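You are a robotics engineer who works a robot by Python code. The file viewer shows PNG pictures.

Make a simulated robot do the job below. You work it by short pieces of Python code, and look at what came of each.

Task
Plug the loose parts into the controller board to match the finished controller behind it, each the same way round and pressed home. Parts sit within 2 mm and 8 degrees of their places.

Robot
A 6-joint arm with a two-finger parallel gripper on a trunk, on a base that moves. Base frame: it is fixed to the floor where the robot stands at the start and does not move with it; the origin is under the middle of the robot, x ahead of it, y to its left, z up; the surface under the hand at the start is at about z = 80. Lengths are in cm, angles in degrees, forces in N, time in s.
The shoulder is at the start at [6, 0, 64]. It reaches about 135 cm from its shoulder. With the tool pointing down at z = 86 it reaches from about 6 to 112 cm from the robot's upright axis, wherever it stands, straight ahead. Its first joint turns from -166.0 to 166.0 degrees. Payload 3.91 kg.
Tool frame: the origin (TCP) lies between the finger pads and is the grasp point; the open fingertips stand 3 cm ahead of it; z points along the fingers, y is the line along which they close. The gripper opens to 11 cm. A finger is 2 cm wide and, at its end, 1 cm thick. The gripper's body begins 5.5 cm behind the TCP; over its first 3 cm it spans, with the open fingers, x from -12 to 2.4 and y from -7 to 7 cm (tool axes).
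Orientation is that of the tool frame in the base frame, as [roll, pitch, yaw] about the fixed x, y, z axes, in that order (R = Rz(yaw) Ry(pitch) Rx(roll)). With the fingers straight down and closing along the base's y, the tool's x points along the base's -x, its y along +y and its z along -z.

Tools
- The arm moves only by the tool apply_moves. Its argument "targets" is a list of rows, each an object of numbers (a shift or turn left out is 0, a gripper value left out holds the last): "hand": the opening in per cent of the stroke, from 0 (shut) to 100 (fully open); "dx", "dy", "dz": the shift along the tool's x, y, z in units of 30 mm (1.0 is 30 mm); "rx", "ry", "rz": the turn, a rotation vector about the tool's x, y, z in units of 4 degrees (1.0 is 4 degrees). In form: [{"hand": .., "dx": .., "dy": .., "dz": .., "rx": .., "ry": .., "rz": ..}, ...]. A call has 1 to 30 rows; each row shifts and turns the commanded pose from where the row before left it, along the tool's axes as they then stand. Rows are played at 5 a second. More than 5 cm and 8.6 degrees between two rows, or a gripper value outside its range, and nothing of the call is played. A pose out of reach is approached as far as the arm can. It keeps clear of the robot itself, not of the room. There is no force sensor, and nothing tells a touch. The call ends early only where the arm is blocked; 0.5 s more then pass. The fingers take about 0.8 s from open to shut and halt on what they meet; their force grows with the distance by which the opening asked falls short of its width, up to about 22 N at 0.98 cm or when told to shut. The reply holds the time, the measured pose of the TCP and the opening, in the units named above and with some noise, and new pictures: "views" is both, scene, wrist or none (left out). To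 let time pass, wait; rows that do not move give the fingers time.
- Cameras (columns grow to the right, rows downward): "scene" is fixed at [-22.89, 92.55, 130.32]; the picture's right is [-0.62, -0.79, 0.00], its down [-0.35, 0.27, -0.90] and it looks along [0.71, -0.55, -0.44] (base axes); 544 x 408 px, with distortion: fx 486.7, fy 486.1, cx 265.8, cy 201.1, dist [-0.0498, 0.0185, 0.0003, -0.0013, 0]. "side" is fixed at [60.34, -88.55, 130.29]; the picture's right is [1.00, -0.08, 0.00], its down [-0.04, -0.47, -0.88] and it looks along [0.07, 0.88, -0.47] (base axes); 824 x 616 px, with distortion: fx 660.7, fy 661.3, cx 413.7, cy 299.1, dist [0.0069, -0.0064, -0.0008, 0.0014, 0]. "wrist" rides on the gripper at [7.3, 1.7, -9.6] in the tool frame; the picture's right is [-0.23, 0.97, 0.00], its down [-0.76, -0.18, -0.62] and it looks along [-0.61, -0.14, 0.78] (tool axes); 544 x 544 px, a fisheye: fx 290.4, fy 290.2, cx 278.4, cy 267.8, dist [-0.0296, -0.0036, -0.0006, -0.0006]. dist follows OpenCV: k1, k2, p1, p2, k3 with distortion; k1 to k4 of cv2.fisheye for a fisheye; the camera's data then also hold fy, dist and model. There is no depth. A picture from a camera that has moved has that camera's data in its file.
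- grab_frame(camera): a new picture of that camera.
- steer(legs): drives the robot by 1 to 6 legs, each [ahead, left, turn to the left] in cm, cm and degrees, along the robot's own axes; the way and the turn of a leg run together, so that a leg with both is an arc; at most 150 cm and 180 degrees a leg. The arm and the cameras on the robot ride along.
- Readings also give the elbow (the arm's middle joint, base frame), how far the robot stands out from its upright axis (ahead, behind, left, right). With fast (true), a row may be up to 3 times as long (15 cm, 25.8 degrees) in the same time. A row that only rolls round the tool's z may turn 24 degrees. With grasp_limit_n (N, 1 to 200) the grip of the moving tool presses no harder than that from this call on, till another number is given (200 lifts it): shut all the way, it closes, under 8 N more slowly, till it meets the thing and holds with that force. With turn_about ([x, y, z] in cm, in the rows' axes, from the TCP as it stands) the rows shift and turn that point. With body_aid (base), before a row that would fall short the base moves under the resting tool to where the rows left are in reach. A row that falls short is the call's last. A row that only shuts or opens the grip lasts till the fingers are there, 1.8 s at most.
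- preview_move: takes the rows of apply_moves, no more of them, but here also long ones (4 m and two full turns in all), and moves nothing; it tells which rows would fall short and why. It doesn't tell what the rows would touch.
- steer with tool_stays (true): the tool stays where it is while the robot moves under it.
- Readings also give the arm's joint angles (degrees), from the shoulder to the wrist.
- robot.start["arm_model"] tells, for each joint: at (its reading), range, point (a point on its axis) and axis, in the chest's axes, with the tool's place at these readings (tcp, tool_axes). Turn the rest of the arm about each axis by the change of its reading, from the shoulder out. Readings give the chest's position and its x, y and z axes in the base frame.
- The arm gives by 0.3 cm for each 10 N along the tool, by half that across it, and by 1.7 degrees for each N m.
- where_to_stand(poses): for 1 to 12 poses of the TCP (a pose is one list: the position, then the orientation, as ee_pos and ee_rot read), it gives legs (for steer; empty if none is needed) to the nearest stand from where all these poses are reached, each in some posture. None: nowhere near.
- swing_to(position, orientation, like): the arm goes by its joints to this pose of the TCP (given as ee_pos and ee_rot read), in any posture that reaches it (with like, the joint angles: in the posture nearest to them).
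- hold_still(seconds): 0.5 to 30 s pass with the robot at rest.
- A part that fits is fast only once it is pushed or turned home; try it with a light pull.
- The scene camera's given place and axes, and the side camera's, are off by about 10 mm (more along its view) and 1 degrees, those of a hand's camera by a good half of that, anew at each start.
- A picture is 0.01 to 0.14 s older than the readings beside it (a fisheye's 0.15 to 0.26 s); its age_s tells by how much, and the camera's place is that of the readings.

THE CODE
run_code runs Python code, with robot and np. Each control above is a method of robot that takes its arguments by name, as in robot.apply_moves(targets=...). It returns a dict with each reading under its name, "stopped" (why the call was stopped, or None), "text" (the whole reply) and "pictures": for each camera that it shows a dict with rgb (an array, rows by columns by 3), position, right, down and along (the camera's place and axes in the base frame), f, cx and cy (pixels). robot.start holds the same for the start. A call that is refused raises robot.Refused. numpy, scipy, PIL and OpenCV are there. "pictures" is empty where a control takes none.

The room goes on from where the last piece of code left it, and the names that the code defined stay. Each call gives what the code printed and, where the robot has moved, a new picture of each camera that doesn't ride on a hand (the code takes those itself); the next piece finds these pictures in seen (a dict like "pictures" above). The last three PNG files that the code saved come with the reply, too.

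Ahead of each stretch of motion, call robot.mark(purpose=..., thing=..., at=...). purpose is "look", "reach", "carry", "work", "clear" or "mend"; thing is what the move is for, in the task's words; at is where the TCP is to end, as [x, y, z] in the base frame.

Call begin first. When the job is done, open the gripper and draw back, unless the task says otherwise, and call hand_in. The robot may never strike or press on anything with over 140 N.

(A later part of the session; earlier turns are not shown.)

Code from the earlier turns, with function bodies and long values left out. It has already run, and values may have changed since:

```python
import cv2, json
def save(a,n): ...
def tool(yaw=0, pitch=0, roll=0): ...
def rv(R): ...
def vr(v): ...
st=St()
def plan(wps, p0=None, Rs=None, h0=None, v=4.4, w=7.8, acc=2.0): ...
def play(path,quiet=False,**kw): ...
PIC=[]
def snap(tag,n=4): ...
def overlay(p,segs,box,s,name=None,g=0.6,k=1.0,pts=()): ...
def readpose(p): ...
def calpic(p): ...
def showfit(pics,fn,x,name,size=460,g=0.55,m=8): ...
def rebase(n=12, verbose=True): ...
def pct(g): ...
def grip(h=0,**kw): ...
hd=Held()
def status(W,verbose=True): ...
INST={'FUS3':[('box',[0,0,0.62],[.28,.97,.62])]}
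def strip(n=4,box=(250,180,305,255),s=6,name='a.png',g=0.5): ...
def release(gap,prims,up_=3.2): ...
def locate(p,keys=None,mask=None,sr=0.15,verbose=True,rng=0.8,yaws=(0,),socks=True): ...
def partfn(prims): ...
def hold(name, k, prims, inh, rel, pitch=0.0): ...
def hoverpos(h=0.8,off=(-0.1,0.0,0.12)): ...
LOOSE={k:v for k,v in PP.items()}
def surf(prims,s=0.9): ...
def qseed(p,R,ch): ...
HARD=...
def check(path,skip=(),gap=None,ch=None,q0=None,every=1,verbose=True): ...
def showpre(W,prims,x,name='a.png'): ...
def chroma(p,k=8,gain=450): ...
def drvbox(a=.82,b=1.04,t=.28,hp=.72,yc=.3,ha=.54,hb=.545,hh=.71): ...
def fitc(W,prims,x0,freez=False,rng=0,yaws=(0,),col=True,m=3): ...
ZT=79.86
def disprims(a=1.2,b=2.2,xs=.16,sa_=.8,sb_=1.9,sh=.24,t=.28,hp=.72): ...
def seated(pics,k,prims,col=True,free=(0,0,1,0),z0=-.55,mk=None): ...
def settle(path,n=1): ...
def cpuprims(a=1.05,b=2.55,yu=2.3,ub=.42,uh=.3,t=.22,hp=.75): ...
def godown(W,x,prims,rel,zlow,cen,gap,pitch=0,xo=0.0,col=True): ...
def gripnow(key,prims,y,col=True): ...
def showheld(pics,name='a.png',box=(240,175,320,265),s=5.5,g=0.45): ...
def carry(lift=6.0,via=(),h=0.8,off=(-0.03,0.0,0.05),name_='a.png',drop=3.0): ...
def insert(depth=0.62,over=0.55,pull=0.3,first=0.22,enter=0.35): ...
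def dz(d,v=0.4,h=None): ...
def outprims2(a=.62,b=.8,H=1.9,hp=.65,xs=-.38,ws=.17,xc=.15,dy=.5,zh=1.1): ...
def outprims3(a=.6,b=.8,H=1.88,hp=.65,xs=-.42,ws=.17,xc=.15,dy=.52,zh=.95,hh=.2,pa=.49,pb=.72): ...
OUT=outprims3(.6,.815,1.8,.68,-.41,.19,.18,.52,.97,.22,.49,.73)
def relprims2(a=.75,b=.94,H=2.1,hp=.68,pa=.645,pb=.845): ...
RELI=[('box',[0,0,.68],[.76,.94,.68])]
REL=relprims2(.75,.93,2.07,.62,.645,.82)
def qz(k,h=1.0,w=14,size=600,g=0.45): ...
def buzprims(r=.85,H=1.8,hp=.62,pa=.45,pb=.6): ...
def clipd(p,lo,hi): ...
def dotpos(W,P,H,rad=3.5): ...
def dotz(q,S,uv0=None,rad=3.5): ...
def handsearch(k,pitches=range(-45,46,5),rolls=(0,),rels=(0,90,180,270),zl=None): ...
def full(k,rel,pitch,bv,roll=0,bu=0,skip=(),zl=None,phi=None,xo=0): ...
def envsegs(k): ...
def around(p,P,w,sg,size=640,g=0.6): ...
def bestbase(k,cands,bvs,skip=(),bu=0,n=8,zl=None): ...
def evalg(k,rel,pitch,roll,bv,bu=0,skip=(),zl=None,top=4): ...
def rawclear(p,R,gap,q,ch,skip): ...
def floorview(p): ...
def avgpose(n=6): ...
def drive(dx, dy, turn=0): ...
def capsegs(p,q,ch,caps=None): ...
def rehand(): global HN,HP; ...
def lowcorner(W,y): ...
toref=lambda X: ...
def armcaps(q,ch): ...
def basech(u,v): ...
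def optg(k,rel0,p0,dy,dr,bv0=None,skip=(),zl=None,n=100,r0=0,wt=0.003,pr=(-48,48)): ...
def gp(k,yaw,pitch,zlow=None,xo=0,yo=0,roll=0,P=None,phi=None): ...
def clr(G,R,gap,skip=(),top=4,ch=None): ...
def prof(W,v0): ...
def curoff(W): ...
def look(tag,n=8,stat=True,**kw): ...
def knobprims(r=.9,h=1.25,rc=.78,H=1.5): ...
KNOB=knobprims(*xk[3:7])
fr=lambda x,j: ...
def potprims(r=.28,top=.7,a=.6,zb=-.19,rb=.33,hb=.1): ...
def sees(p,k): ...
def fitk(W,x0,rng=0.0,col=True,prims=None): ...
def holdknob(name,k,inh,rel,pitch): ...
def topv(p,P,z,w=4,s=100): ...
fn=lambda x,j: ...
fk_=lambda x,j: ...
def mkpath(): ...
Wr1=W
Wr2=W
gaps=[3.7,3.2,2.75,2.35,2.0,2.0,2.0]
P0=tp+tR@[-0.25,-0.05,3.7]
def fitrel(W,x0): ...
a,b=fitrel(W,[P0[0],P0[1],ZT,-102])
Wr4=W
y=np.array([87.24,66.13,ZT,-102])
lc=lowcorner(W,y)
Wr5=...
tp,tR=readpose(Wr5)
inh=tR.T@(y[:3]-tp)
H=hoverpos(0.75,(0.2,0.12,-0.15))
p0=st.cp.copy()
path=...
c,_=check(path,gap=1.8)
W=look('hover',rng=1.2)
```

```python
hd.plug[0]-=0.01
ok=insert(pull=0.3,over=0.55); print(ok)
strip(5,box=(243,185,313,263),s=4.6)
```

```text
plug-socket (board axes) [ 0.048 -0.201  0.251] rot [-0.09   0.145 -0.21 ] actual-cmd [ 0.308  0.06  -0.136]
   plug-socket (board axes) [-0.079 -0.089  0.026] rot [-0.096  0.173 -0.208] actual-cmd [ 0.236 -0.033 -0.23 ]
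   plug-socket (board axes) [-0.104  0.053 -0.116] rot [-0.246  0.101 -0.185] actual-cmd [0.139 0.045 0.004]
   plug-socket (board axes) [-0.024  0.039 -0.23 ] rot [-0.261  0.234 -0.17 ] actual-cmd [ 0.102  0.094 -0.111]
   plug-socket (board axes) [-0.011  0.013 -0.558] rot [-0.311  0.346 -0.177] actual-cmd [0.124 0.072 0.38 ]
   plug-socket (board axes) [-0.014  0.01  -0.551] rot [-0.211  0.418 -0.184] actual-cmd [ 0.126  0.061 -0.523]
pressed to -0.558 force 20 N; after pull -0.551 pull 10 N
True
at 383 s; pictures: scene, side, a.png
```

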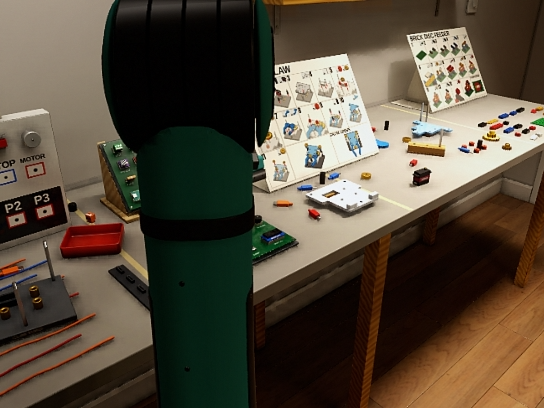

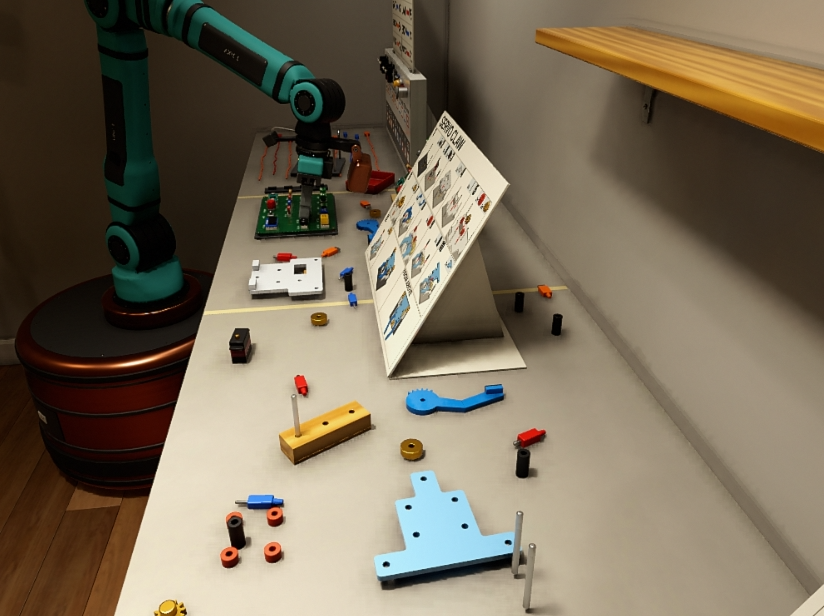

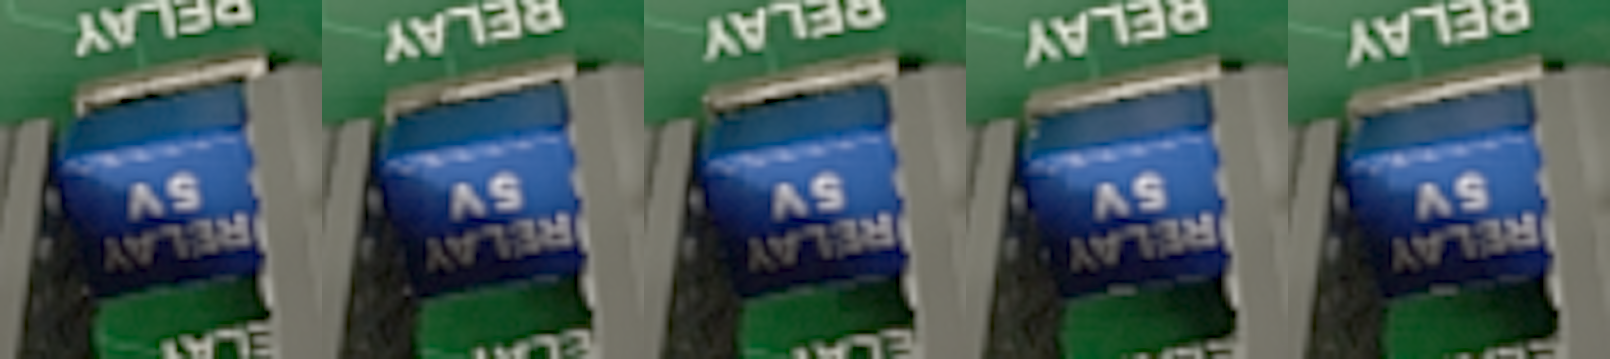

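```python
HARD['orange']=(np.array([72.87,66.65]),-67.3,0.9,(0,0),2.2); LOOSE['orange']=(72.87,66.65)
xkb,rms=fitk(Wr2,[80.9,67.9,ZT,0],0,col=False); xkb2,rms=fitk(Wr1,[80.9,67.9,ZT,0],0,col=False); print(xkb,xkb2)
save(np.hstack([showfit([calpic(w)],partfn(KNOB),x_,None,size=400,m=6) for w,x_ in ((Wr2,xkb),(Wr1,xkb2))]),'a.png')
LOOSE['blackknob']=tuple(xkb[:2])
for yaw in (-157.3,-162):
  for pitch in (-16,-20,-24):
    for yo in (0,-0.3):
        G,R=gp('orange',yaw,pitch,yo=yo,xo=-.1); print(yaw,pitch,yo,clr(G,R,2.1+2*abs(yo),('orange',))[0],clr(G+[0,0,2.5],R,2.1+2*abs(yo),('orange',))[0][:2])
```

```text
[80.88  67.986 79.86   0.   ] [80.782 68.018 79.86   0.   ]
-157.3 -16 0 [(1.0, 'rail', 'stand'), (1.0, 'rail', 'standgL'), (1.5, 'rail', 'refparts'), (1.6, 'finger', 'panel')] [(1.6, 'finger', 'panel'), (1.9, 'rail', 'stand')]
-157.3 -16 -0.3 [(1.1, 'finger', 'panel'), (1.3, 'rail', 'stand'), (1.3, 'rail', 'standgL'), (1.4, 'finger', 'tray1')] [(1.1, 'finger', 'panel'), (2.1, 'finger', 'tray1')]
-157.3 -20 0 [(1.0, 'rail', 'stand'), (1.0, 'rail', 'standgL'), (1.4, 'rail', 'refparts'), (1.7, 'brown', 'tray3')] [(1.7, 'finger', 'panel'), (2.0, 'rail', 'refparts')]
-157.3 -20 -0.3 [(1.1, 'finger', 'panel'), (1.3, 'finger', 'tray1'), (1.3, 'rail', 'stand'), (1.3, 'rail', 'standgL')] [(1.1, 'finger', 'panel'), (2.1, 'finger', 'tray1')]
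-157.3 -24 0 [(1.1, 'brown', 'tray'), (1.1, 'rail', 'stand'), (1.1, 'rail', 'standgL'), (1.2, 'brown', 'tray2')] [(1.7, 'finger', 'panel'), (1.9, 'rail', 'refparts')]
-157.3 -24 -0.3 [(1.0, 'brown', 'tray'), (1.0, 'brown', 'tray3'), (1.2, 'brown', 'tray2'), (1.2, 'finger', 'panel')] [(1.2, 'finger', 'panel'), (2.2, 'finger', 'tray1')]
-162 -16 0 [(1.2, 'rail', 'stand'), (1.2, 'rail', 'standgL'), (1.4, 'rail', 'panel'), (1.8, 'finger', 'tray1')] [(1.4, 'rail', 'panel'), (2.0, 'rail', 'stand')]
-162 -16 -0.3 [(1.1, 'finger', 'panel'), (1.4, 'finger', 'tray1'), (1.5, 'rail', 'stand'), (1.5, 'rail', 'standgL')] [(1.1, 'finger', 'panel'), (1.9, 'body', 'panelknobs')]
-162 -20 0 [(1.2, 'brown', 'tray3'), (1.2, 'rail', 'stand'), (1.2, 'rail', 'standgL'), (1.4, 'brown', 'tray')] [(1.7, 'finger', 'panel'), (2.2, 'rail', 'stand')]
-162 -20 -0.3 [(1.1, 'finger', 'panel'), (1.2, 'brown', 'tray3'), (1.3, 'brown', 'tray'), (1.3, 'finger', 'tray1')] [(1.1, 'finger', 'panel'), (2.2, 'finger', 'tray1')]
-162 -24 0 [(0.3, 'brown', 'tray3'), (0.7, 'brown', 'tray'), (1.1, 'brown', 'tray2'), (1.3, 'rail', 'stand')] [(1.7, 'finger', 'panel'), (2.3, 'rail', 'refparts')]
-162 -24 -0.3 [(0.3, 'brown', 'tray3'), (0.6, 'brown', 'tray'), (1.1, 'brown', 'tray2'), (1.1, 'finger', 'panel')] [(1.1, 'finger', 'panel'), (2.2, 'finger', 'tray1')]
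at 383 s; pictures: a.png
```

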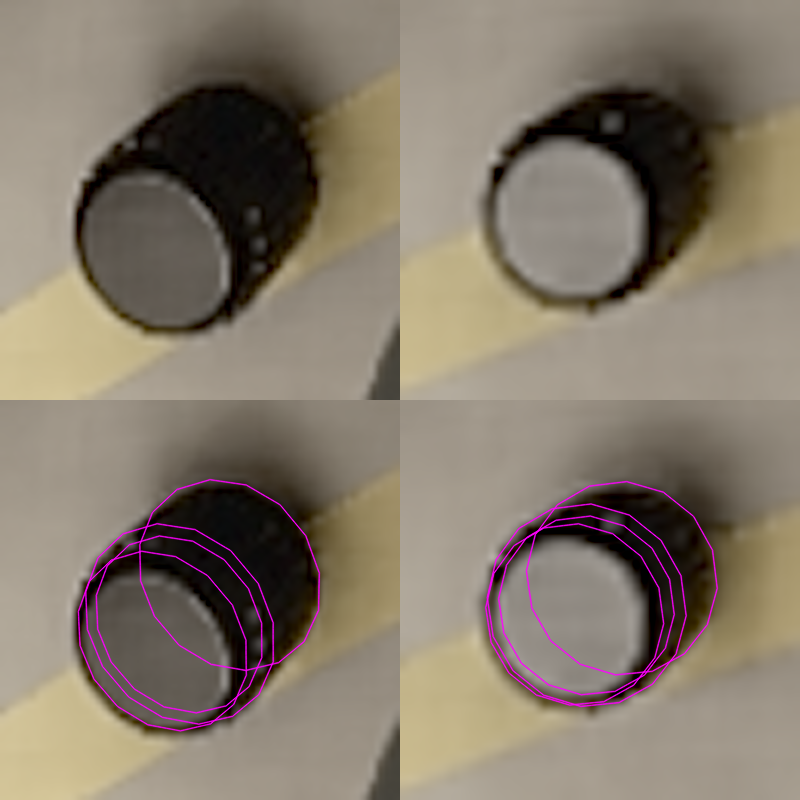

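```python
rebase(5)
Go,Ro=gp('orange',-158,-18,yo=-0.15,xo=-.1)
def mkpath():
    return plan([dict(p=st.cp+[0,0,3.6],v=2.0),dict(p=[50,50,94],R=tool(-60,-14),r=.6),dict(p=[60,62,94],R=tool(-135,-17),r=.6),dict(p=Go+[-4,-0.6,5.5],R=Ro,h=pct(2.4),r=.5),dict(p=Go+[0,0,2.3],v=1.5)])
c,_=check(mkpath(),skip=('orange',)); assert c>1.2
release(2.6,RELI)
robot.mark(purpose='reach',thing='orange terminal block',at=Go.tolist())
play(settle(mkpath())); W=snap('pre',12); Wo1=W
x,rms,_=fitc(W,OUT,[72.87,66.65,ZT,-67.3],rng=0.5,yaws=(-6,0,6)); print(x,rms); showpre(W,OUT,x); tp,tR=readpose(W); print(clr(tp,tR,2.4,('orange',)))
```

```text
rebase [ 0.234  0.04  -0.107 -0.242  0.163 -0.067] rms 0.5813888147548298
rows 28 clear [(1.4, 27, 'finger', 'panel'), (2.0, 25, 'finger', 'tray1'), (2.0, 27, 'rail', 'stand'), (2.5, 24, 'finger', 'tray')] q end [ 13.   9.   0. 103.  13.  54. 138.] q6 min 54.0 
t 390.2 p [71.89 66.72 86.12] err [-0.157  0.241 -0.102] rot err [-0.101 -0.257  0.038] gap 2.43 q [13.3, 8.5, 0.0, 103.2, 12.7, 53.8, 137.8]
[ 73.207  66.778  79.86  -66.785] 16.47513950352444
([(1.2, 'finger', 'panel'), (2.1, 'finger', 'tray1'), (2.3, 'rail', 'stand'), (2.3, 'rail', 'standgL')], array([ 13.,   9.,   0., 103.,  13.,  54., 138.]), np.float64(0.0))
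at 390 s; pictures: scene, side, a.png
```

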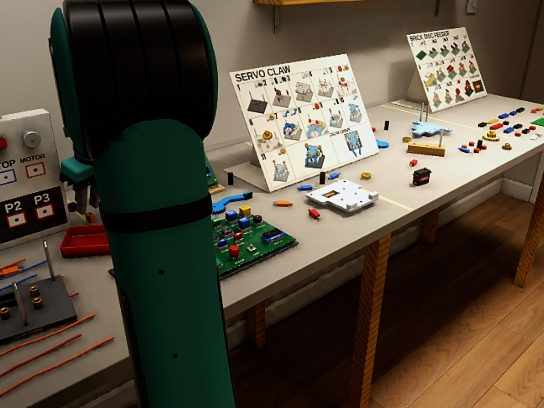

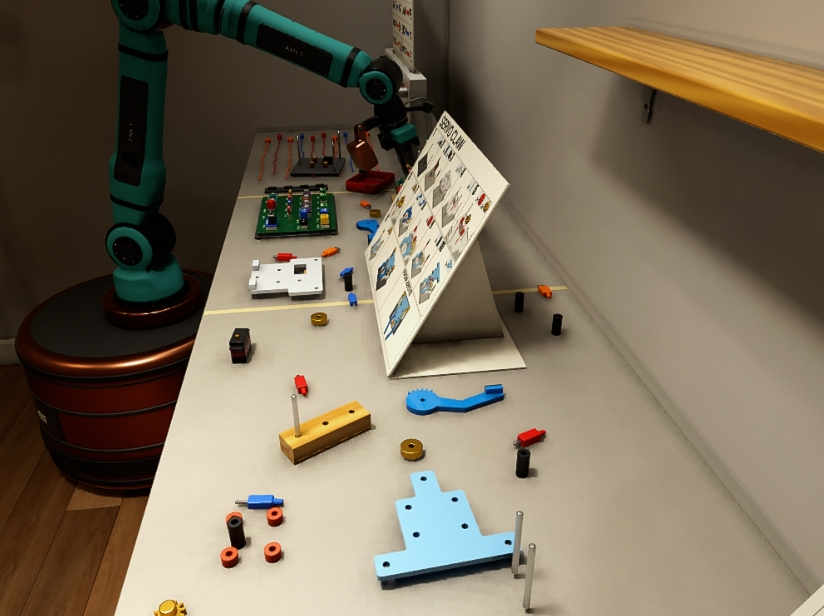

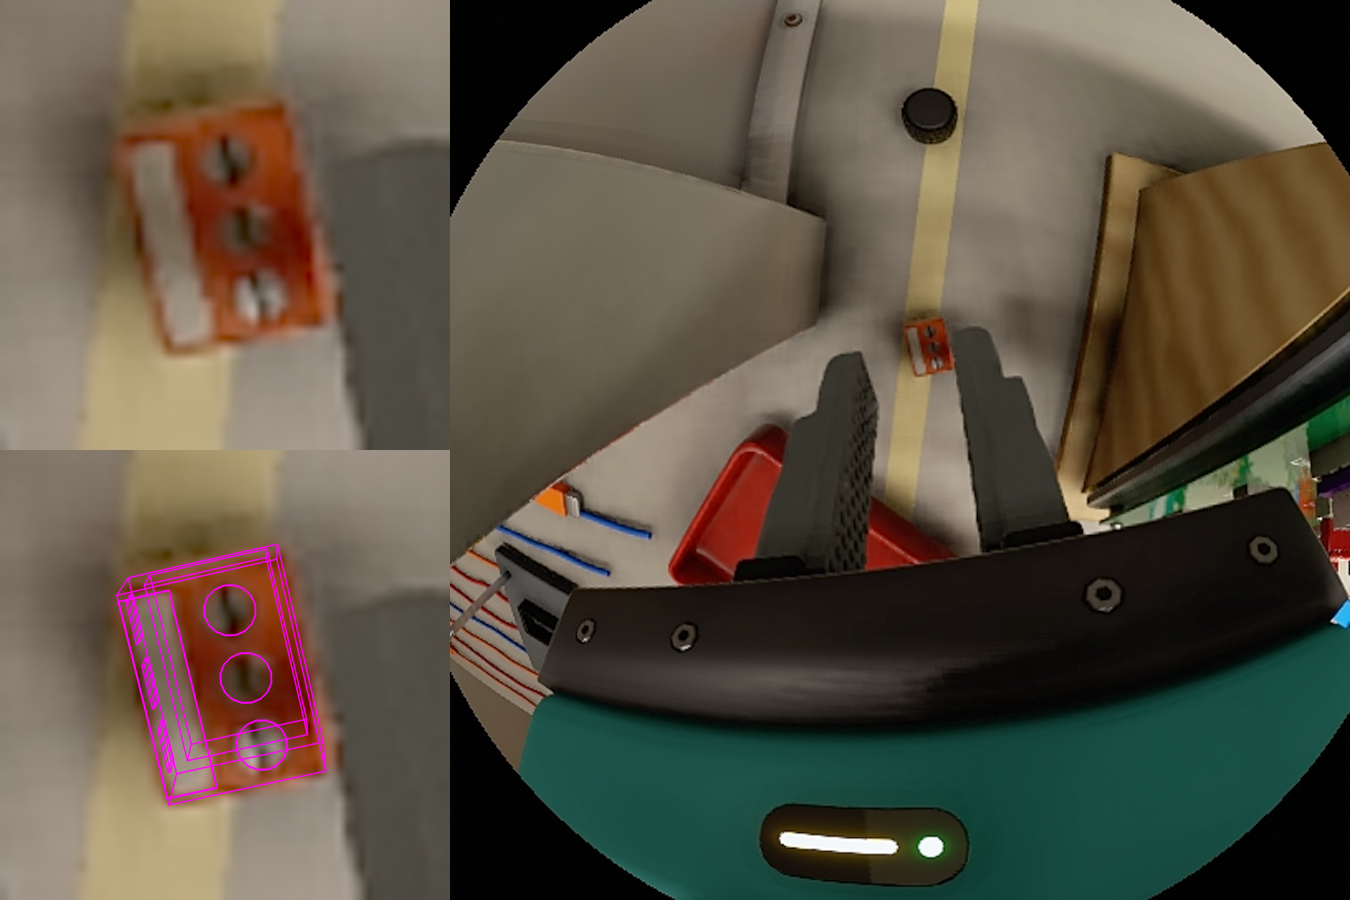

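```python
q=calpic(Wo1); sg=envsegs('standgL')+envsegs('stand')+envsegs('panel')+envsegs('panelgus')
save(overlay(q,sg,(0,0,544,400),2.6,g=0.5),'a.png')
for yaw,pitch,yo,gap in ((-157,-18,-0.2,2.2),(-158,-19,-0.25,2.2),(-159,-20,-0.25,2.2)):
    G,R=gp('orange',yaw,pitch,yo=yo,xo=-.05,P=x[:2],phi=x[3]); print(clr(G,R,gap,('orange',),top=5)[0])
xkb3,rms=fitk(Wo1,[80.85,68.0,ZT,0],0,col=False); print(xkb3)
```

```text
[(1.1, 'rail', 'stand'), (1.1, 'rail', 'standgL'), (1.3, 'finger', 'panel'), (1.7, 'finger', 'tray1'), (1.7, 'rail', 'refparts')]
[(1.2, 'rail', 'stand'), (1.2, 'rail', 'standgL'), (1.3, 'finger', 'panel'), (1.6, 'brown', 'tray3'), (1.6, 'finger', 'tray1')]
[(1.3, 'brown', 'tray3'), (1.3, 'finger', 'panel'), (1.3, 'rail', 'stand'), (1.3, 'rail', 'standgL'), (1.5, 'brown', 'tray')]
[81.041 68.101 79.86   0.   ]
at 390 s; pictures: a.png
```

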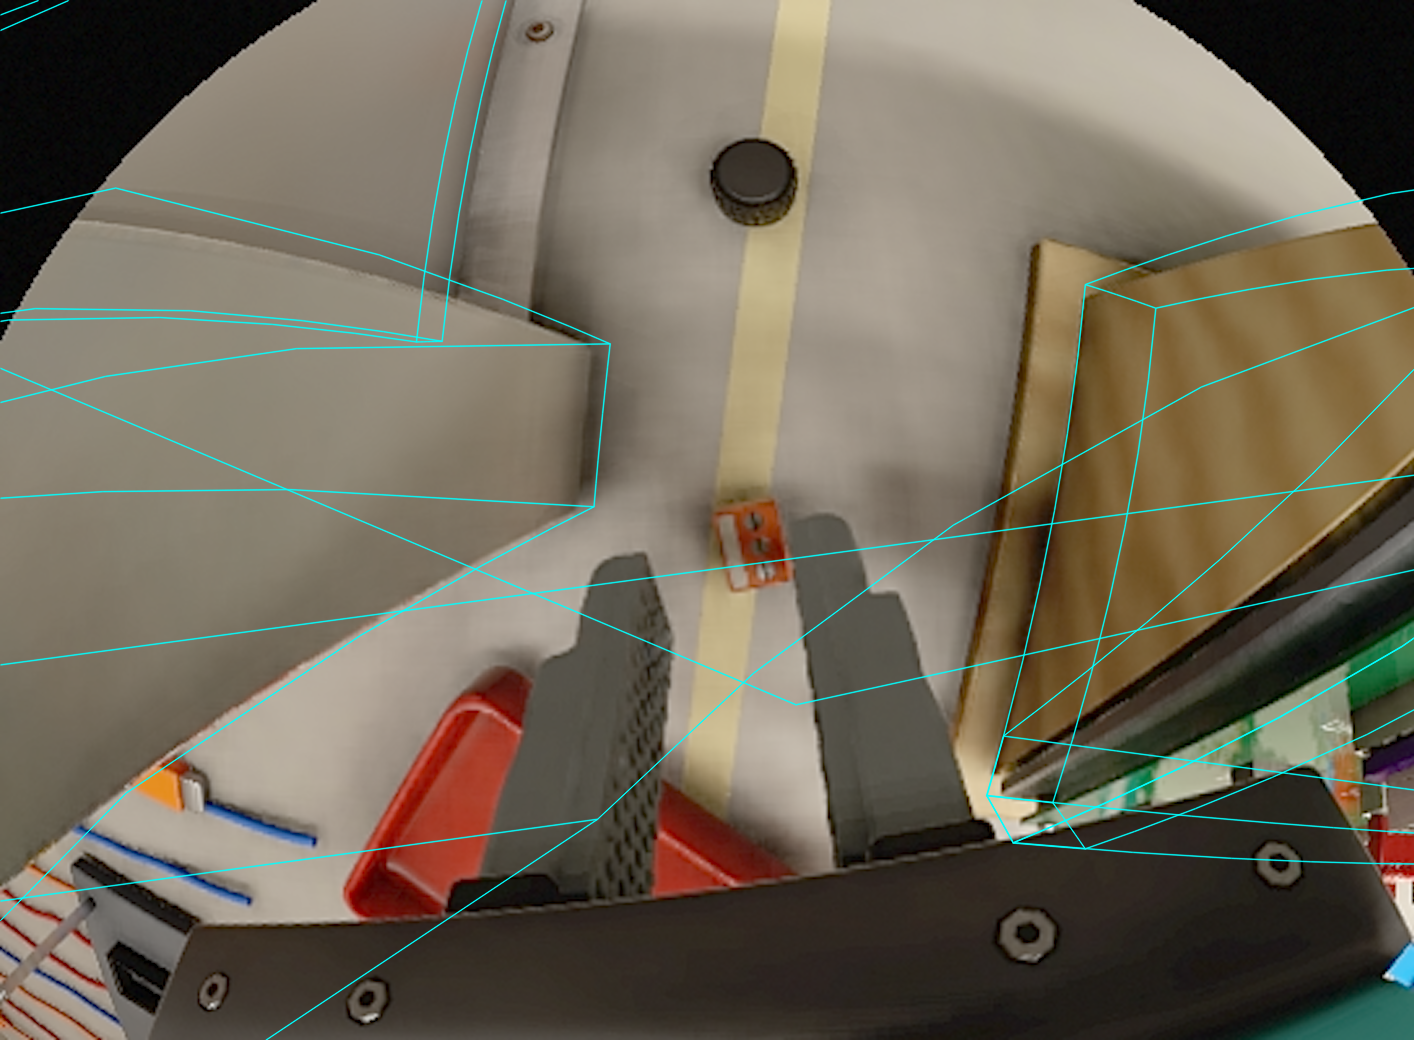

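```python
import inspect
print(HARD['orange'],HARD['blackknob'])
print(curoff(Wo1))
for yaw,pitch in [(-157,-18),(-158,-18),(-158,-19),(-157.5,-18.5)]:
  for yo in (-0.1,-0.2,-0.3):
    G,R=gp('orange',yaw,pitch,zlow=0.95,yo=yo,xo=-.05,P=x[:2],phi=x[3]); print(yaw,pitch,yo,G,clr(G,R,2.2,('orange',))[0])
save(np.hstack([cv2.resize(overlay(calpic(Wo1),[],(0,0,544,544),1.3,g=0.6),(700,700)),showfit([calpic(Wo1)],partfn(OUT),x,None,size=350,m=14)]),'a.png')
```

```text
(array([72.87, 66.65]), -67.3, 0.9, (0, 0), 2.2) (array([81.1 , 68.05]), 0, 0.3, (0, 0), 2.8)
(array([-0.158,  0.252, -0.063]), array([-0.208, -0.232,  0.035]))
-157 -18 -0.1 [72.36  66.527 83.972] [(1.0, 'rail', 'stand'), (1.0, 'rail', 'standgL'), (1.4, 'finger', 'panel'), (1.6, 'rail', 'refparts')]
-157 -18 -0.2 [72.321 66.619 83.972] [(1.1, 'rail', 'stand'), (1.1, 'rail', 'standgL'), (1.3, 'finger', 'panel'), (1.7, 'finger', 'tray1')]
-157 -18 -0.3 [72.282 66.711 83.972] [(1.2, 'finger', 'panel'), (1.2, 'rail', 'stand'), (1.2, 'rail', 'standgL'), (1.7, 'finger', 'tray1')]
-158 -18 -0.1 [72.356 66.542 83.972] [(1.1, 'rail', 'stand'), (1.1, 'rail', 'standgL'), (1.4, 'finger', 'panel'), (1.6, 'rail', 'refparts')]
-158 -18 -0.2 [72.319 66.635 83.972] [(1.2, 'rail', 'stand'), (1.2, 'rail', 'standgL'), (1.3, 'finger', 'panel'), (1.7, 'finger', 'tray1')]
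-158 -18 -0.3 [72.281 66.728 83.972] [(1.2, 'finger', 'panel'), (1.3, 'rail', 'stand'), (1.3, 'rail', 'standgL'), (1.7, 'finger', 'tray1')]
-158 -19 -0.1 [72.31  66.524 83.972] [(1.1, 'rail', 'stand'), (1.1, 'rail', 'standgL'), (1.4, 'finger', 'panel'), (1.6, 'rail', 'refparts')]
-158 -19 -0.2 [72.273 66.616 83.972] [(1.2, 'rail', 'stand'), (1.2, 'rail', 'standgL'), (1.3, 'finger', 'panel'), (1.7, 'brown', 'tray3')]
-158 -19 -0.3 [72.235 66.709 83.972] [(1.2, 'finger', 'panel'), (1.3, 'rail', 'stand'), (1.3, 'rail', 'standgL'), (1.6, 'brown', 'tray3')]
-157.5 -18.5 -0.1 [72.335 66.525 83.972] [(1.1, 'rail', 'stand'), (1.1, 'rail', 'standgL'), (1.4, 'finger', 'panel'), (1.6, 'rail', 'refparts')]
-157.5 -18.5 -0.2 [72.297 66.618 83.972] [(1.2, 'rail', 'stand'), (1.2, 'rail', 'standgL'), (1.3, 'finger', 'panel'), (1.7, 'finger', 'tray1')]
-157.5 -18.5 -0.3 [72.259 66.71  83.972] [(1.2, 'finger', 'panel'), (1.3, 'rail', 'stand'), (1.3, 'rail', 'standgL'), (1.6, 'finger', 'tray1')]
at 390 s; pictures: a.png
```

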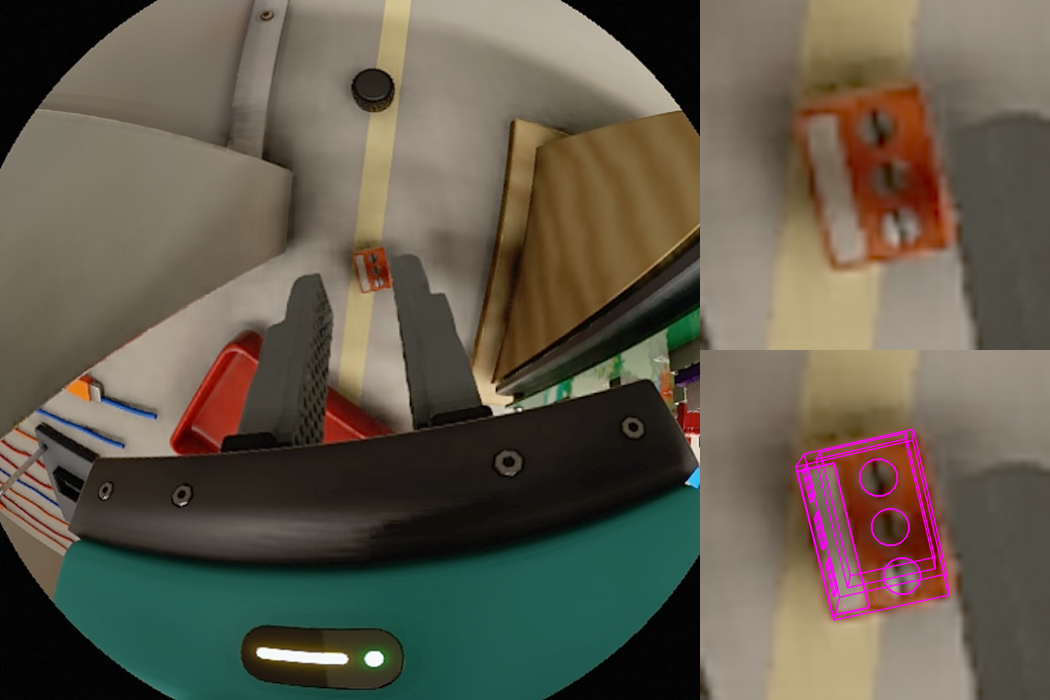

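```python
pitchO=-18.0
G,R=gp('orange',-157.5,pitchO,zlow=0.95,yo=-0.2,xo=-.05,P=x[:2],phi=x[3]); Go=G.copy()
off=0.6*curoff(Wo1)[0]
path=settle(plan([dict(p=G-off,R=R,h=pct(2.2),v=1.0)],acc=1.5))
c,_=check(path,('orange',),gap=2.2); assert c>0.9
play(path)
W=snap('at',10); y,rms,_=fitc(W,OUT,x,rng=0.25); tp,tR=readpose(W)
print(y,rms,'in tool',tR.T@(y[:3]-tp),'low',lowcorner(W,y),curoff(W), 'freez',fitc(W,OUT,y,True)[0])
Wo2=W
save(np.hstack([cv2.resize(overlay(calpic(W),[],(0,0,544,544),1.3,g=0.6),(700,700)),showfit([calpic(W)],partfn(OUT),y,None,size=350,m=14)]),'a.png')
```

```text
rows 5 clear [(1.0, 3, 'rail', 'stand'), (1.0, 3, 'rail', 'standgL'), (1.5, 0, 'finger', 'panel')] q end [ 13.  10.   0. 104.  13.  52. 137.] q6 min 52.0 
t 391.6 p [72.34 66.48 83.94] err [-0.075  0.004 -0.07 ] rot err [-0.264 -0.109  0.007] gap 2.19 q [13.3, 9.6, 0.0, 104.1, 13.3, 52.0, 136.6]
[ 73.034  66.589  79.86  -67.049] 16.448778975304318 in tool [-0.603  0.188  4.103] low [[-0.198 -0.718  0.925]
 [-0.187  1.184  1.544]] (array([-0.103,  0.037, -0.063]), array([-0.226, -0.122,  0.042])) freez [ 73.098  66.594  80.095 -67.174]
at 392 s; pictures: scene, side, a.png
```

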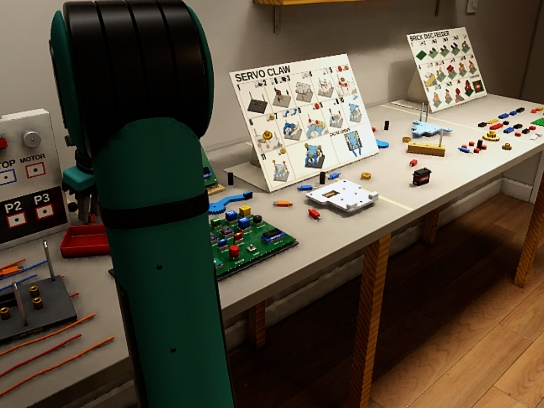

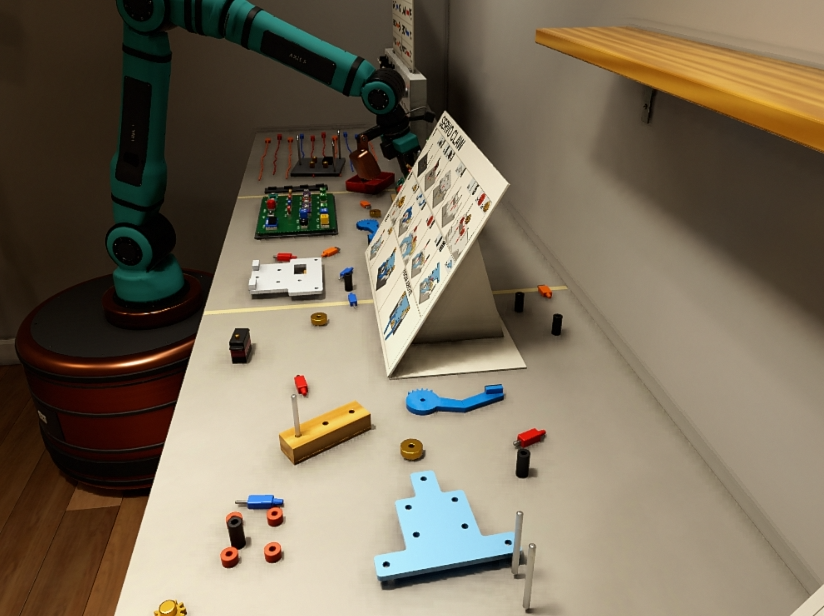

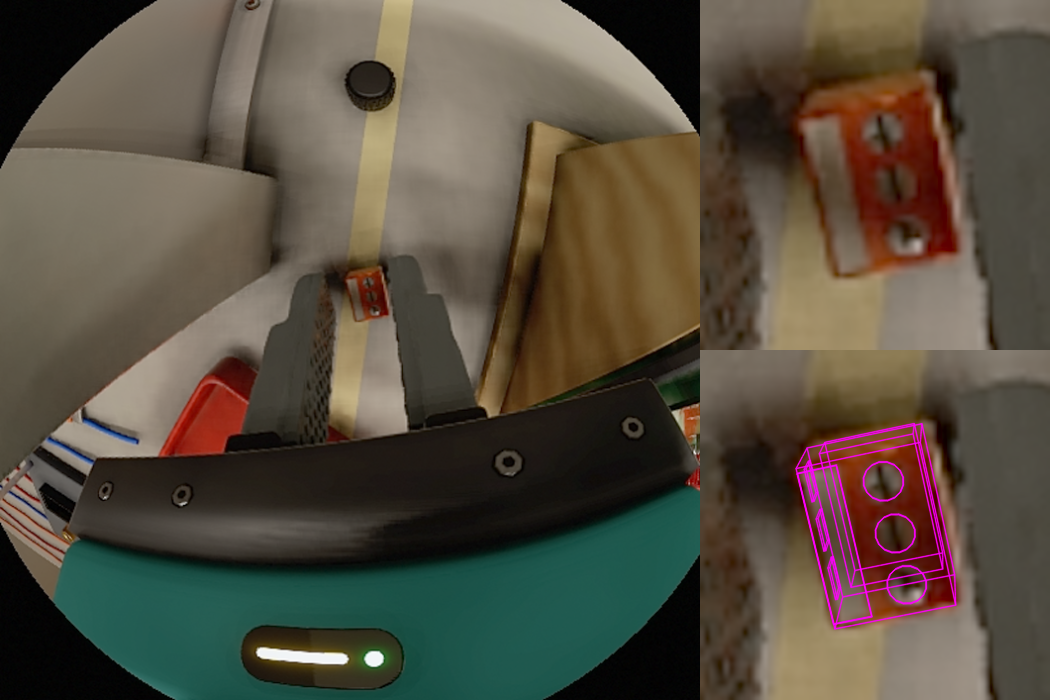

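```python
for col in (True,False):
  for m in (2,3):
    z=fitc(Wo2,OUT,y,True,col=col,m=m); print(col,m,z[0],round(z[1],1), lowcorner(Wo2,z[0])[0])
    z=fitc(Wo1,OUT,x,True,col=col,m=m); print('   Wo1',z[0],round(z[1],1))
for Wq in (Wo1,Wo2):
    k,r_=fitk(Wq,[80.95,68.05,ZT,0],0,col=False); print(k,r_)
print(OUT)
W2=snap('at',12); print(readpose(W2)[0],readpose(Wo2)[0],st.cp)
```

```text
True 2 [ 73.069  66.593  79.983 -67.182] 15.9 [-0.206 -0.752  0.802]
   Wo1 [ 73.221  66.78   79.926 -66.832] 16.4
True 3 [ 73.098  66.594  80.095 -67.174] 16.1 [-0.216 -0.779  0.69 ]
   Wo1 [ 73.22   66.778  79.927 -66.827] 16.5
False 2 [ 72.994  66.609  79.59  -68.015] 17.0 [-0.152 -0.691  1.195]
   Wo1 [ 73.125  66.769  79.413 -66.63 ] 20.7
False 3 [ 73.019  66.498  79.781 -66.195] 19.9 [-0.285 -0.664  1.004]
   Wo1 [ 73.159  66.769  79.615 -65.924] 22.4
[81.188 68.134 79.86   0.   ] 11.4248898834301
[81.029 67.935 79.86   0.   ] 10.734407076911904
[('box', [0, 0, 1.24], [0.6, 0.815, 0.56]), ('box', [0, 0, 0.34], [0.49, 0.73, 0.34]), ('box', [-0.41, 0, 1.8], [0.19, 0.7649999999999999, 0.01]), ('cyl', [0.18, -0.52, 1.8], 0.19, 0.012, {0: 100, 1: 101, 2: 102, 3: 103, 4: 104, 5: 105}), ('cyl', [0.18, 0.0, 1.8], 0.19, 0.012, {0: 100, 1: 101, 2: 102, 3: 103, 4: 104, 5: 105}), ('cyl', [0.18, 0.52, 1.8], 0.19, 0.012, {0: 100, 1: 101, 2: 102, 3: 103, 4: 104, 5: 105}), ('box', [-0.6, -0.52, 0.97], [0.01, 0.17, 0.22], {0: 110, 1: 110, 2: 110, 3: 110, 4: 110, 5: 110}), ('box', [-0.6, 0.0, 0.97], [0.01, 0.17, 0.22], {0: 110, 1: 110, 2: 110, 3: 110, 4: 110, 5: 110}), ('box', [-0.6, 0.52, 0.97], [0.01, 0.17, 0.22], {0: 110, 1: 110, 2: 110, 3: 110, 4: 110, 5: 110})]
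[72.311 66.513 83.947] [72.311 66.513 83.947] [72.415 66.476 84.01 ]
at 392 s; pictures: none, as the robot has not moved
```

```python
inhO=gripnow('orange',OUT,y); W=PIC[-1]; print(st.last['finger_gap'])
y2=fitc(W,OUT,y+[0.07,-0.17,0,0],rng=0.25)[0]; tp,tR=readpose(W); print(y2,tR.T@(y2[:3]-tp),lowcorner(W,y2))
save(np.hstack([showfit([calpic(W)],partfn(OUT),y2,None,size=450,m=14),showfit([chroma(calpic(W))],partfn(OUT),y2,None,size=450,m=14,g=1)]),'a.png')
```

```text
t 392.1 p [72.35 66.47 83.94] err [-0.065 -0.006 -0.07 ] rot err [-0.176 -0.073 -0.062] gap 1.18 q [13.4, 9.6, 0.0, 104.1, 13.3, 52.0, 136.6]
gripped [ 73.042  66.465  79.86  -65.295] in tool [-0.643  0.301  4.091] yaw 1.7542217406329854 [-0.097  0.029 -0.062]
1.18
[ 72.962  66.819  79.86  -66.359] [-0.584 -0.057  4.109] [[ 0.039 -0.739  0.926]
 [ 0.075  1.162  1.545]]
at 392 s; pictures: scene, side, a.png
```

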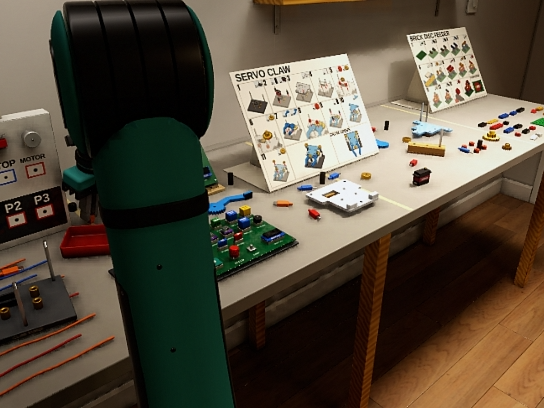

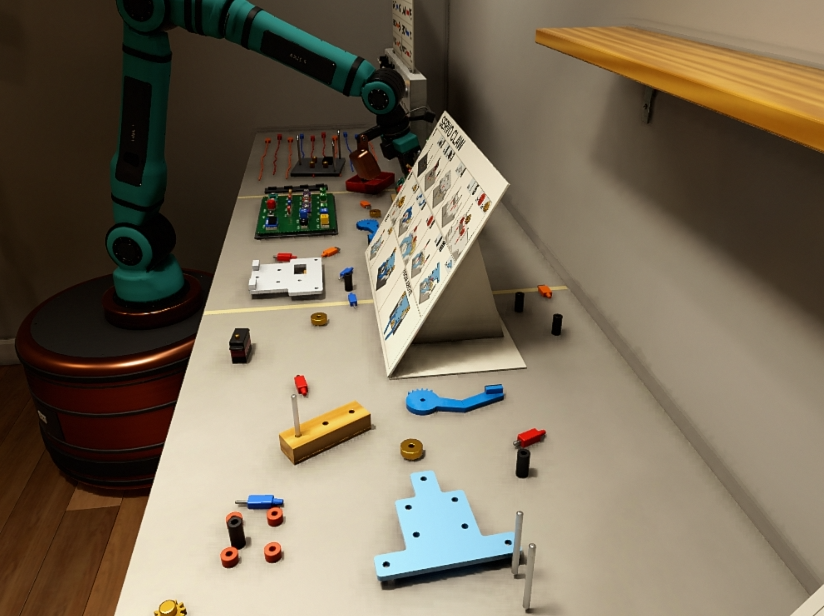

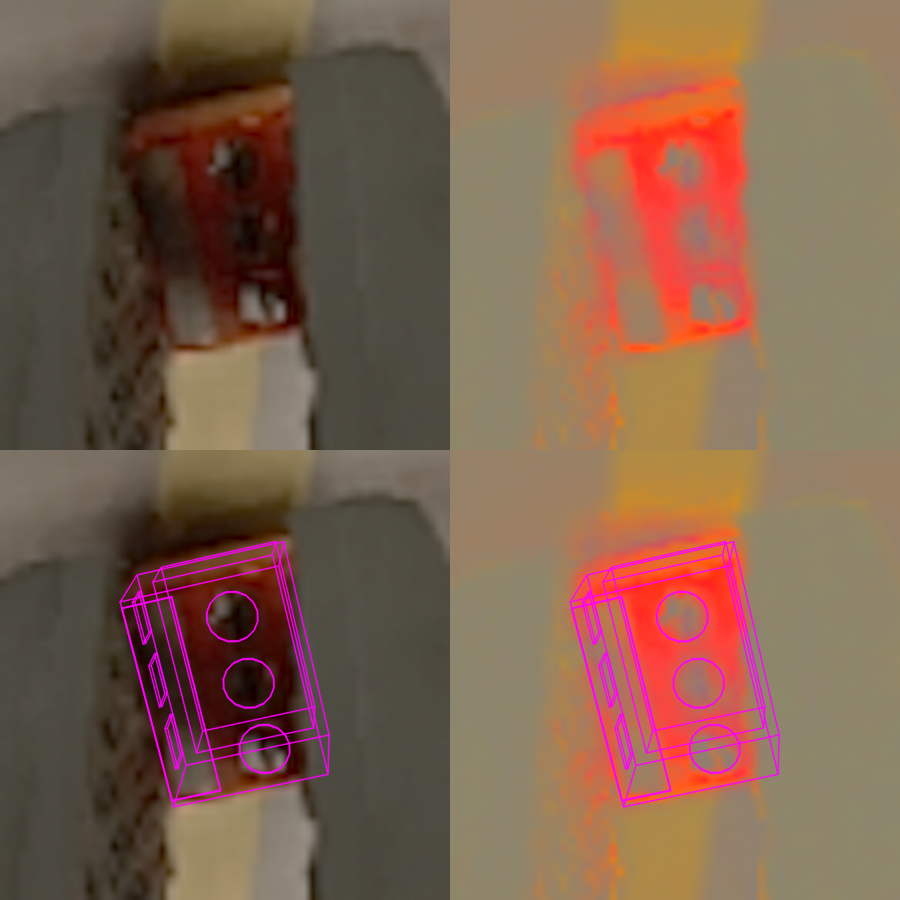

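```python
hold('orange terminal block','OUT3',OUT,[-0.595,0,4.105],90,pitchO)
H=hoverpos(0.75,(-0.08,0.03,0.0)); print(H,hd.Rdes)
Rg=st.cR.copy(); p0=st.cp.copy()
def opath(a=(-4,-0.6,5.5),b=(60,62,94),fa=0.0,fb=0.5):
    Ri=lambda f: Rg@vr(f*rv(Rg.T@hd.Rdes))
    return plan([dict(p=p0+[-0.2,0.05,1.2],v=1.3,r=0),dict(p=p0+[-0.6,0,2.4],v=2.0),dict(p=p0+np.array(a),R=Ri(fa),v=3.0),dict(p=np.array(b),R=Ri(fb)),dict(p=H+[0,0,3.0],R=hd.Rdes),dict(p=H,v=1.5)])
for a,b,fa,fb in [((-4,-0.6,5.5),(60,62,94),0,0.5),((-4,-0.6,5.5),(60,62,94),0,0.25),((-4,-0.6,5.5),(61,62,93),0,0.3),((-5,-1,5.5),(60,62,94),0.05,0.35)]:
    pa=opath(a,b,fa,fb); check(pa,gap=1.2)
print(clr(H-[0,0,1.4],hd.Rdes,2.2,('OUT3',),top=6))
```

```text
[52.21  50.94  86.566] [[-0.049  0.999 -0.016]
 [ 0.95   0.051  0.309]
 [ 0.309  0.    -0.951]]
rows 17 clear [(1.2, 0, 'rail', 'stand'), (1.2, 0, 'rail', 'standgL'), (2.2, 2, 'finger', 'panel'), (2.5, 2, 'finger', 'tray1')] q end [ 34.   5.   0. 107.  14.  79.  48.] q6 min 53.0 
rows 17 clear [(1.2, 0, 'rail', 'stand'), (1.2, 0, 'rail', 'standgL'), (2.2, 2, 'finger', 'panel'), (2.5, 2, 'finger', 'tray1')] q end [ 34.   5.   0. 107.  14.  79.  48.] q6 min 53.0 
rows 17 clear [(1.2, 0, 'rail', 'stand'), (1.2, 0, 'rail', 'standgL'), (2.2, 2, 'finger', 'panel'), (2.5, 2, 'finger', 'tray1')] q end [ 34.   5.   0. 107.  14.  79.  48.] q6 min 53.0 
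rows 16 clear [(1.2, 0, 'rail', 'stand'), (1.2, 0, 'rail', 'standgL'), (2.5, 2, 'camera', 'panel'), (2.5, 2, 'finger', 'tray1')] q end [ 34.   5.   0. 107.  14.  79.  48.] q6 min 53.0 
([(1.8, 'brown', 'board'), (5.7, 'brown', 'table'), (11.0, 'rail', 'refparts'), (11.8, 'brown', 'sign'), (12.3, 'brown', 'stand'), (12.3, 'brown', 'standgR')], array([ 34.,   5.,   0., 109.,  14.,  78.,  48.]), np.float64(0.0))
at 392 s; pictures: none, as the robot has not moved
```

```python
robot.mark(purpose='carry',thing=hd.name,at=(H-[0,0,1.3]).tolist())
pa=opath((-4.5,-0.8,5.5),(60,62,94),0.0,0.35); c,_=check(pa,gap=1.2); assert c>1
play(settle(pa)); W=look('hover',rng=1.2); showheld(PIC[-2:],'a.png')
print(INST.keys())
```

```text
rows 17 clear [(1.2, 0, 'rail', 'stand'), (1.2, 0, 'rail', 'standgL'), (2.3, 2, 'finger', 'panel'), (2.5, 2, 'finger', 'tray1')] q end [ 34.   5.   0. 107.  14.  79.  48.] q6 min 53.0 
t 396.2 p [52.15 50.84 86.65] err [-0.06  -0.1    0.084] rot err [ 0.11  -0.185  0.088] gap 1.19 q [34.5, 4.6, 0.0, 107.5, 14.5, 79.3, 47.6]
locate: too few marks
   plug-socket (board axes) [ 0.119 -0.1    0.736] rot [ 0.135 -0.062  0.194] actual-cmd [ 0.042 -0.073 -0.016]
dict_keys(['FUS3', 'FUS1', 'FUS2', 'FUS4', 'DRV2', 'DRV3', 'DIS1', 'CPU1', 'OUT4', 'REL1', 'REL2', 'BUZ1', 'OUT2', 'DRV4', 'OUT1', 'DRV1', 'POT1', 'REL3'])
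at 396 s; pictures: scene, side, a.png
```

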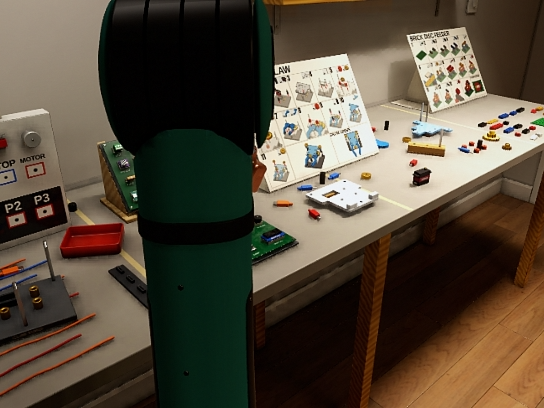

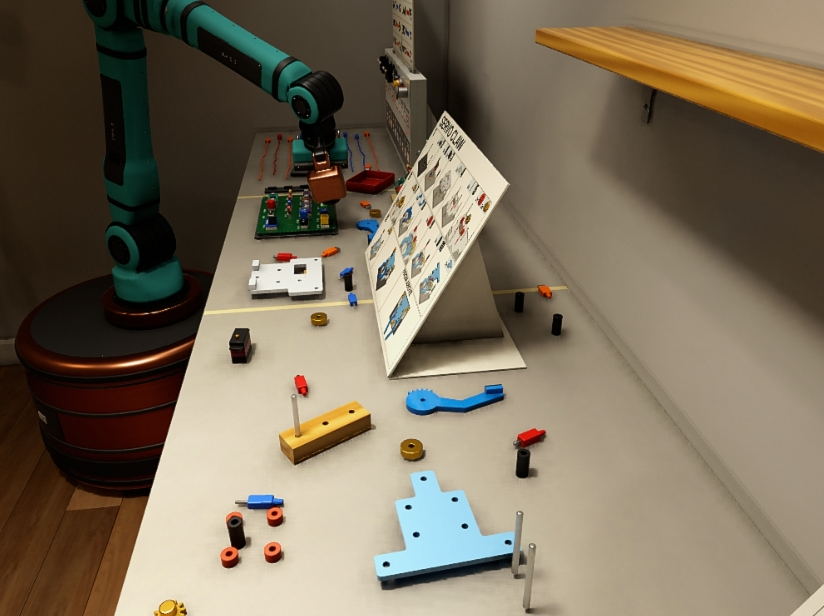

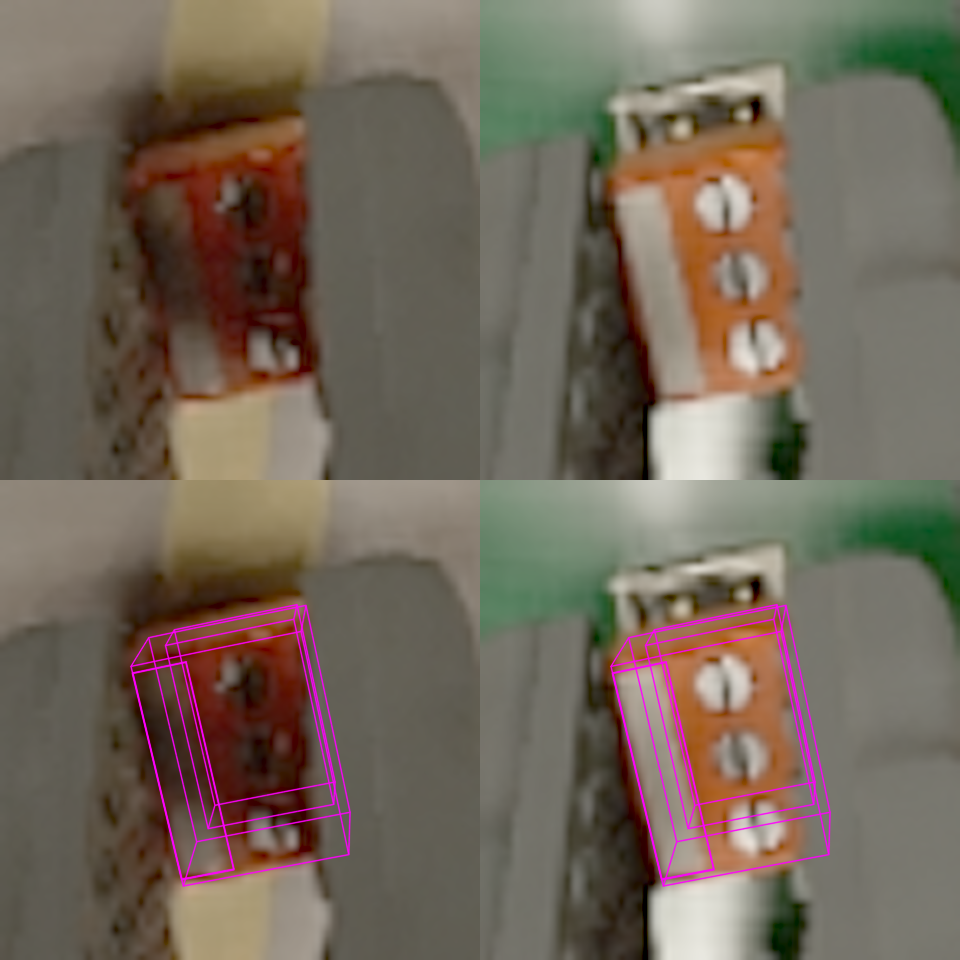

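```python
save(cv2.resize(overlay(calpic(W),[],(0,0,544,544),1.8,g=0.8),(980,980)),'a.png')
```

```text
at 396 s; pictures: a.png
```

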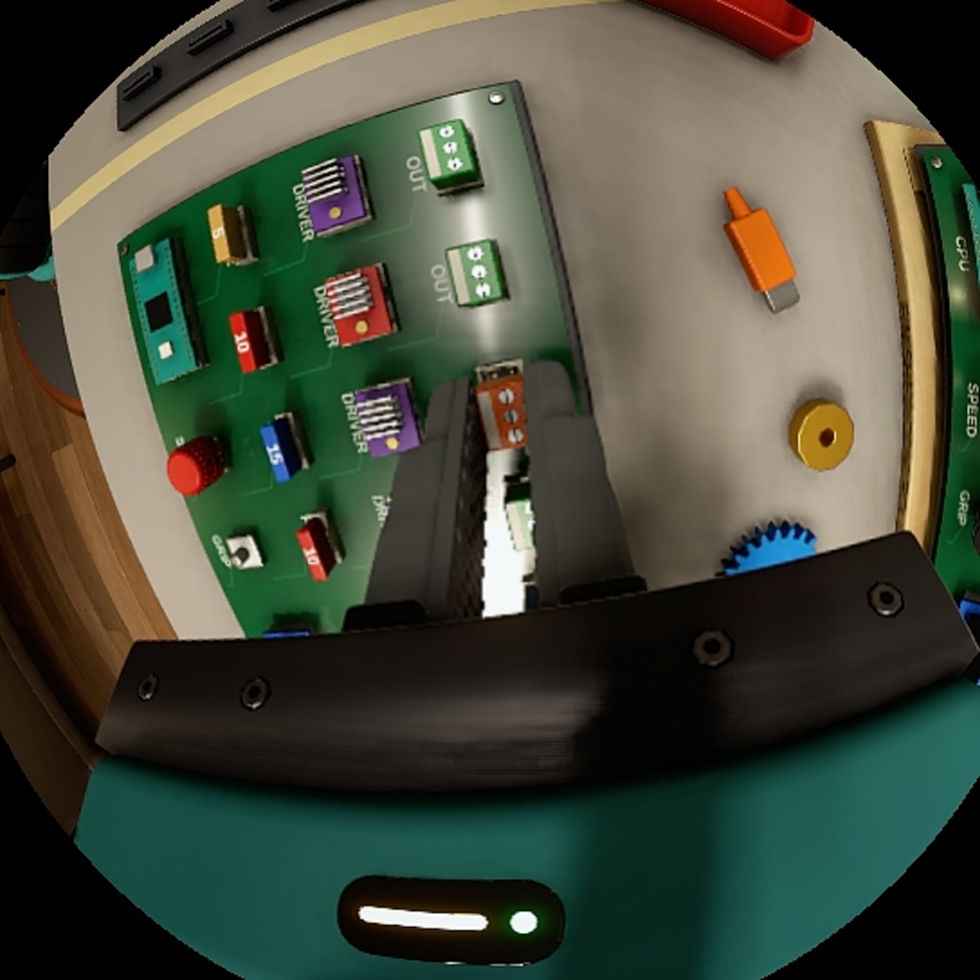

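```python
for rg in (0.1,0.2,0.3,0.5):
    locate(W,rng=rg)
    if 'loc' in W: print(rg,list(W['ob'])); status(W)
```

```text
locate: too few marks
locate: too few marks
locate: too few marks
locate: too few marks
at 396 s; pictures: none, as the robot has not moved
```

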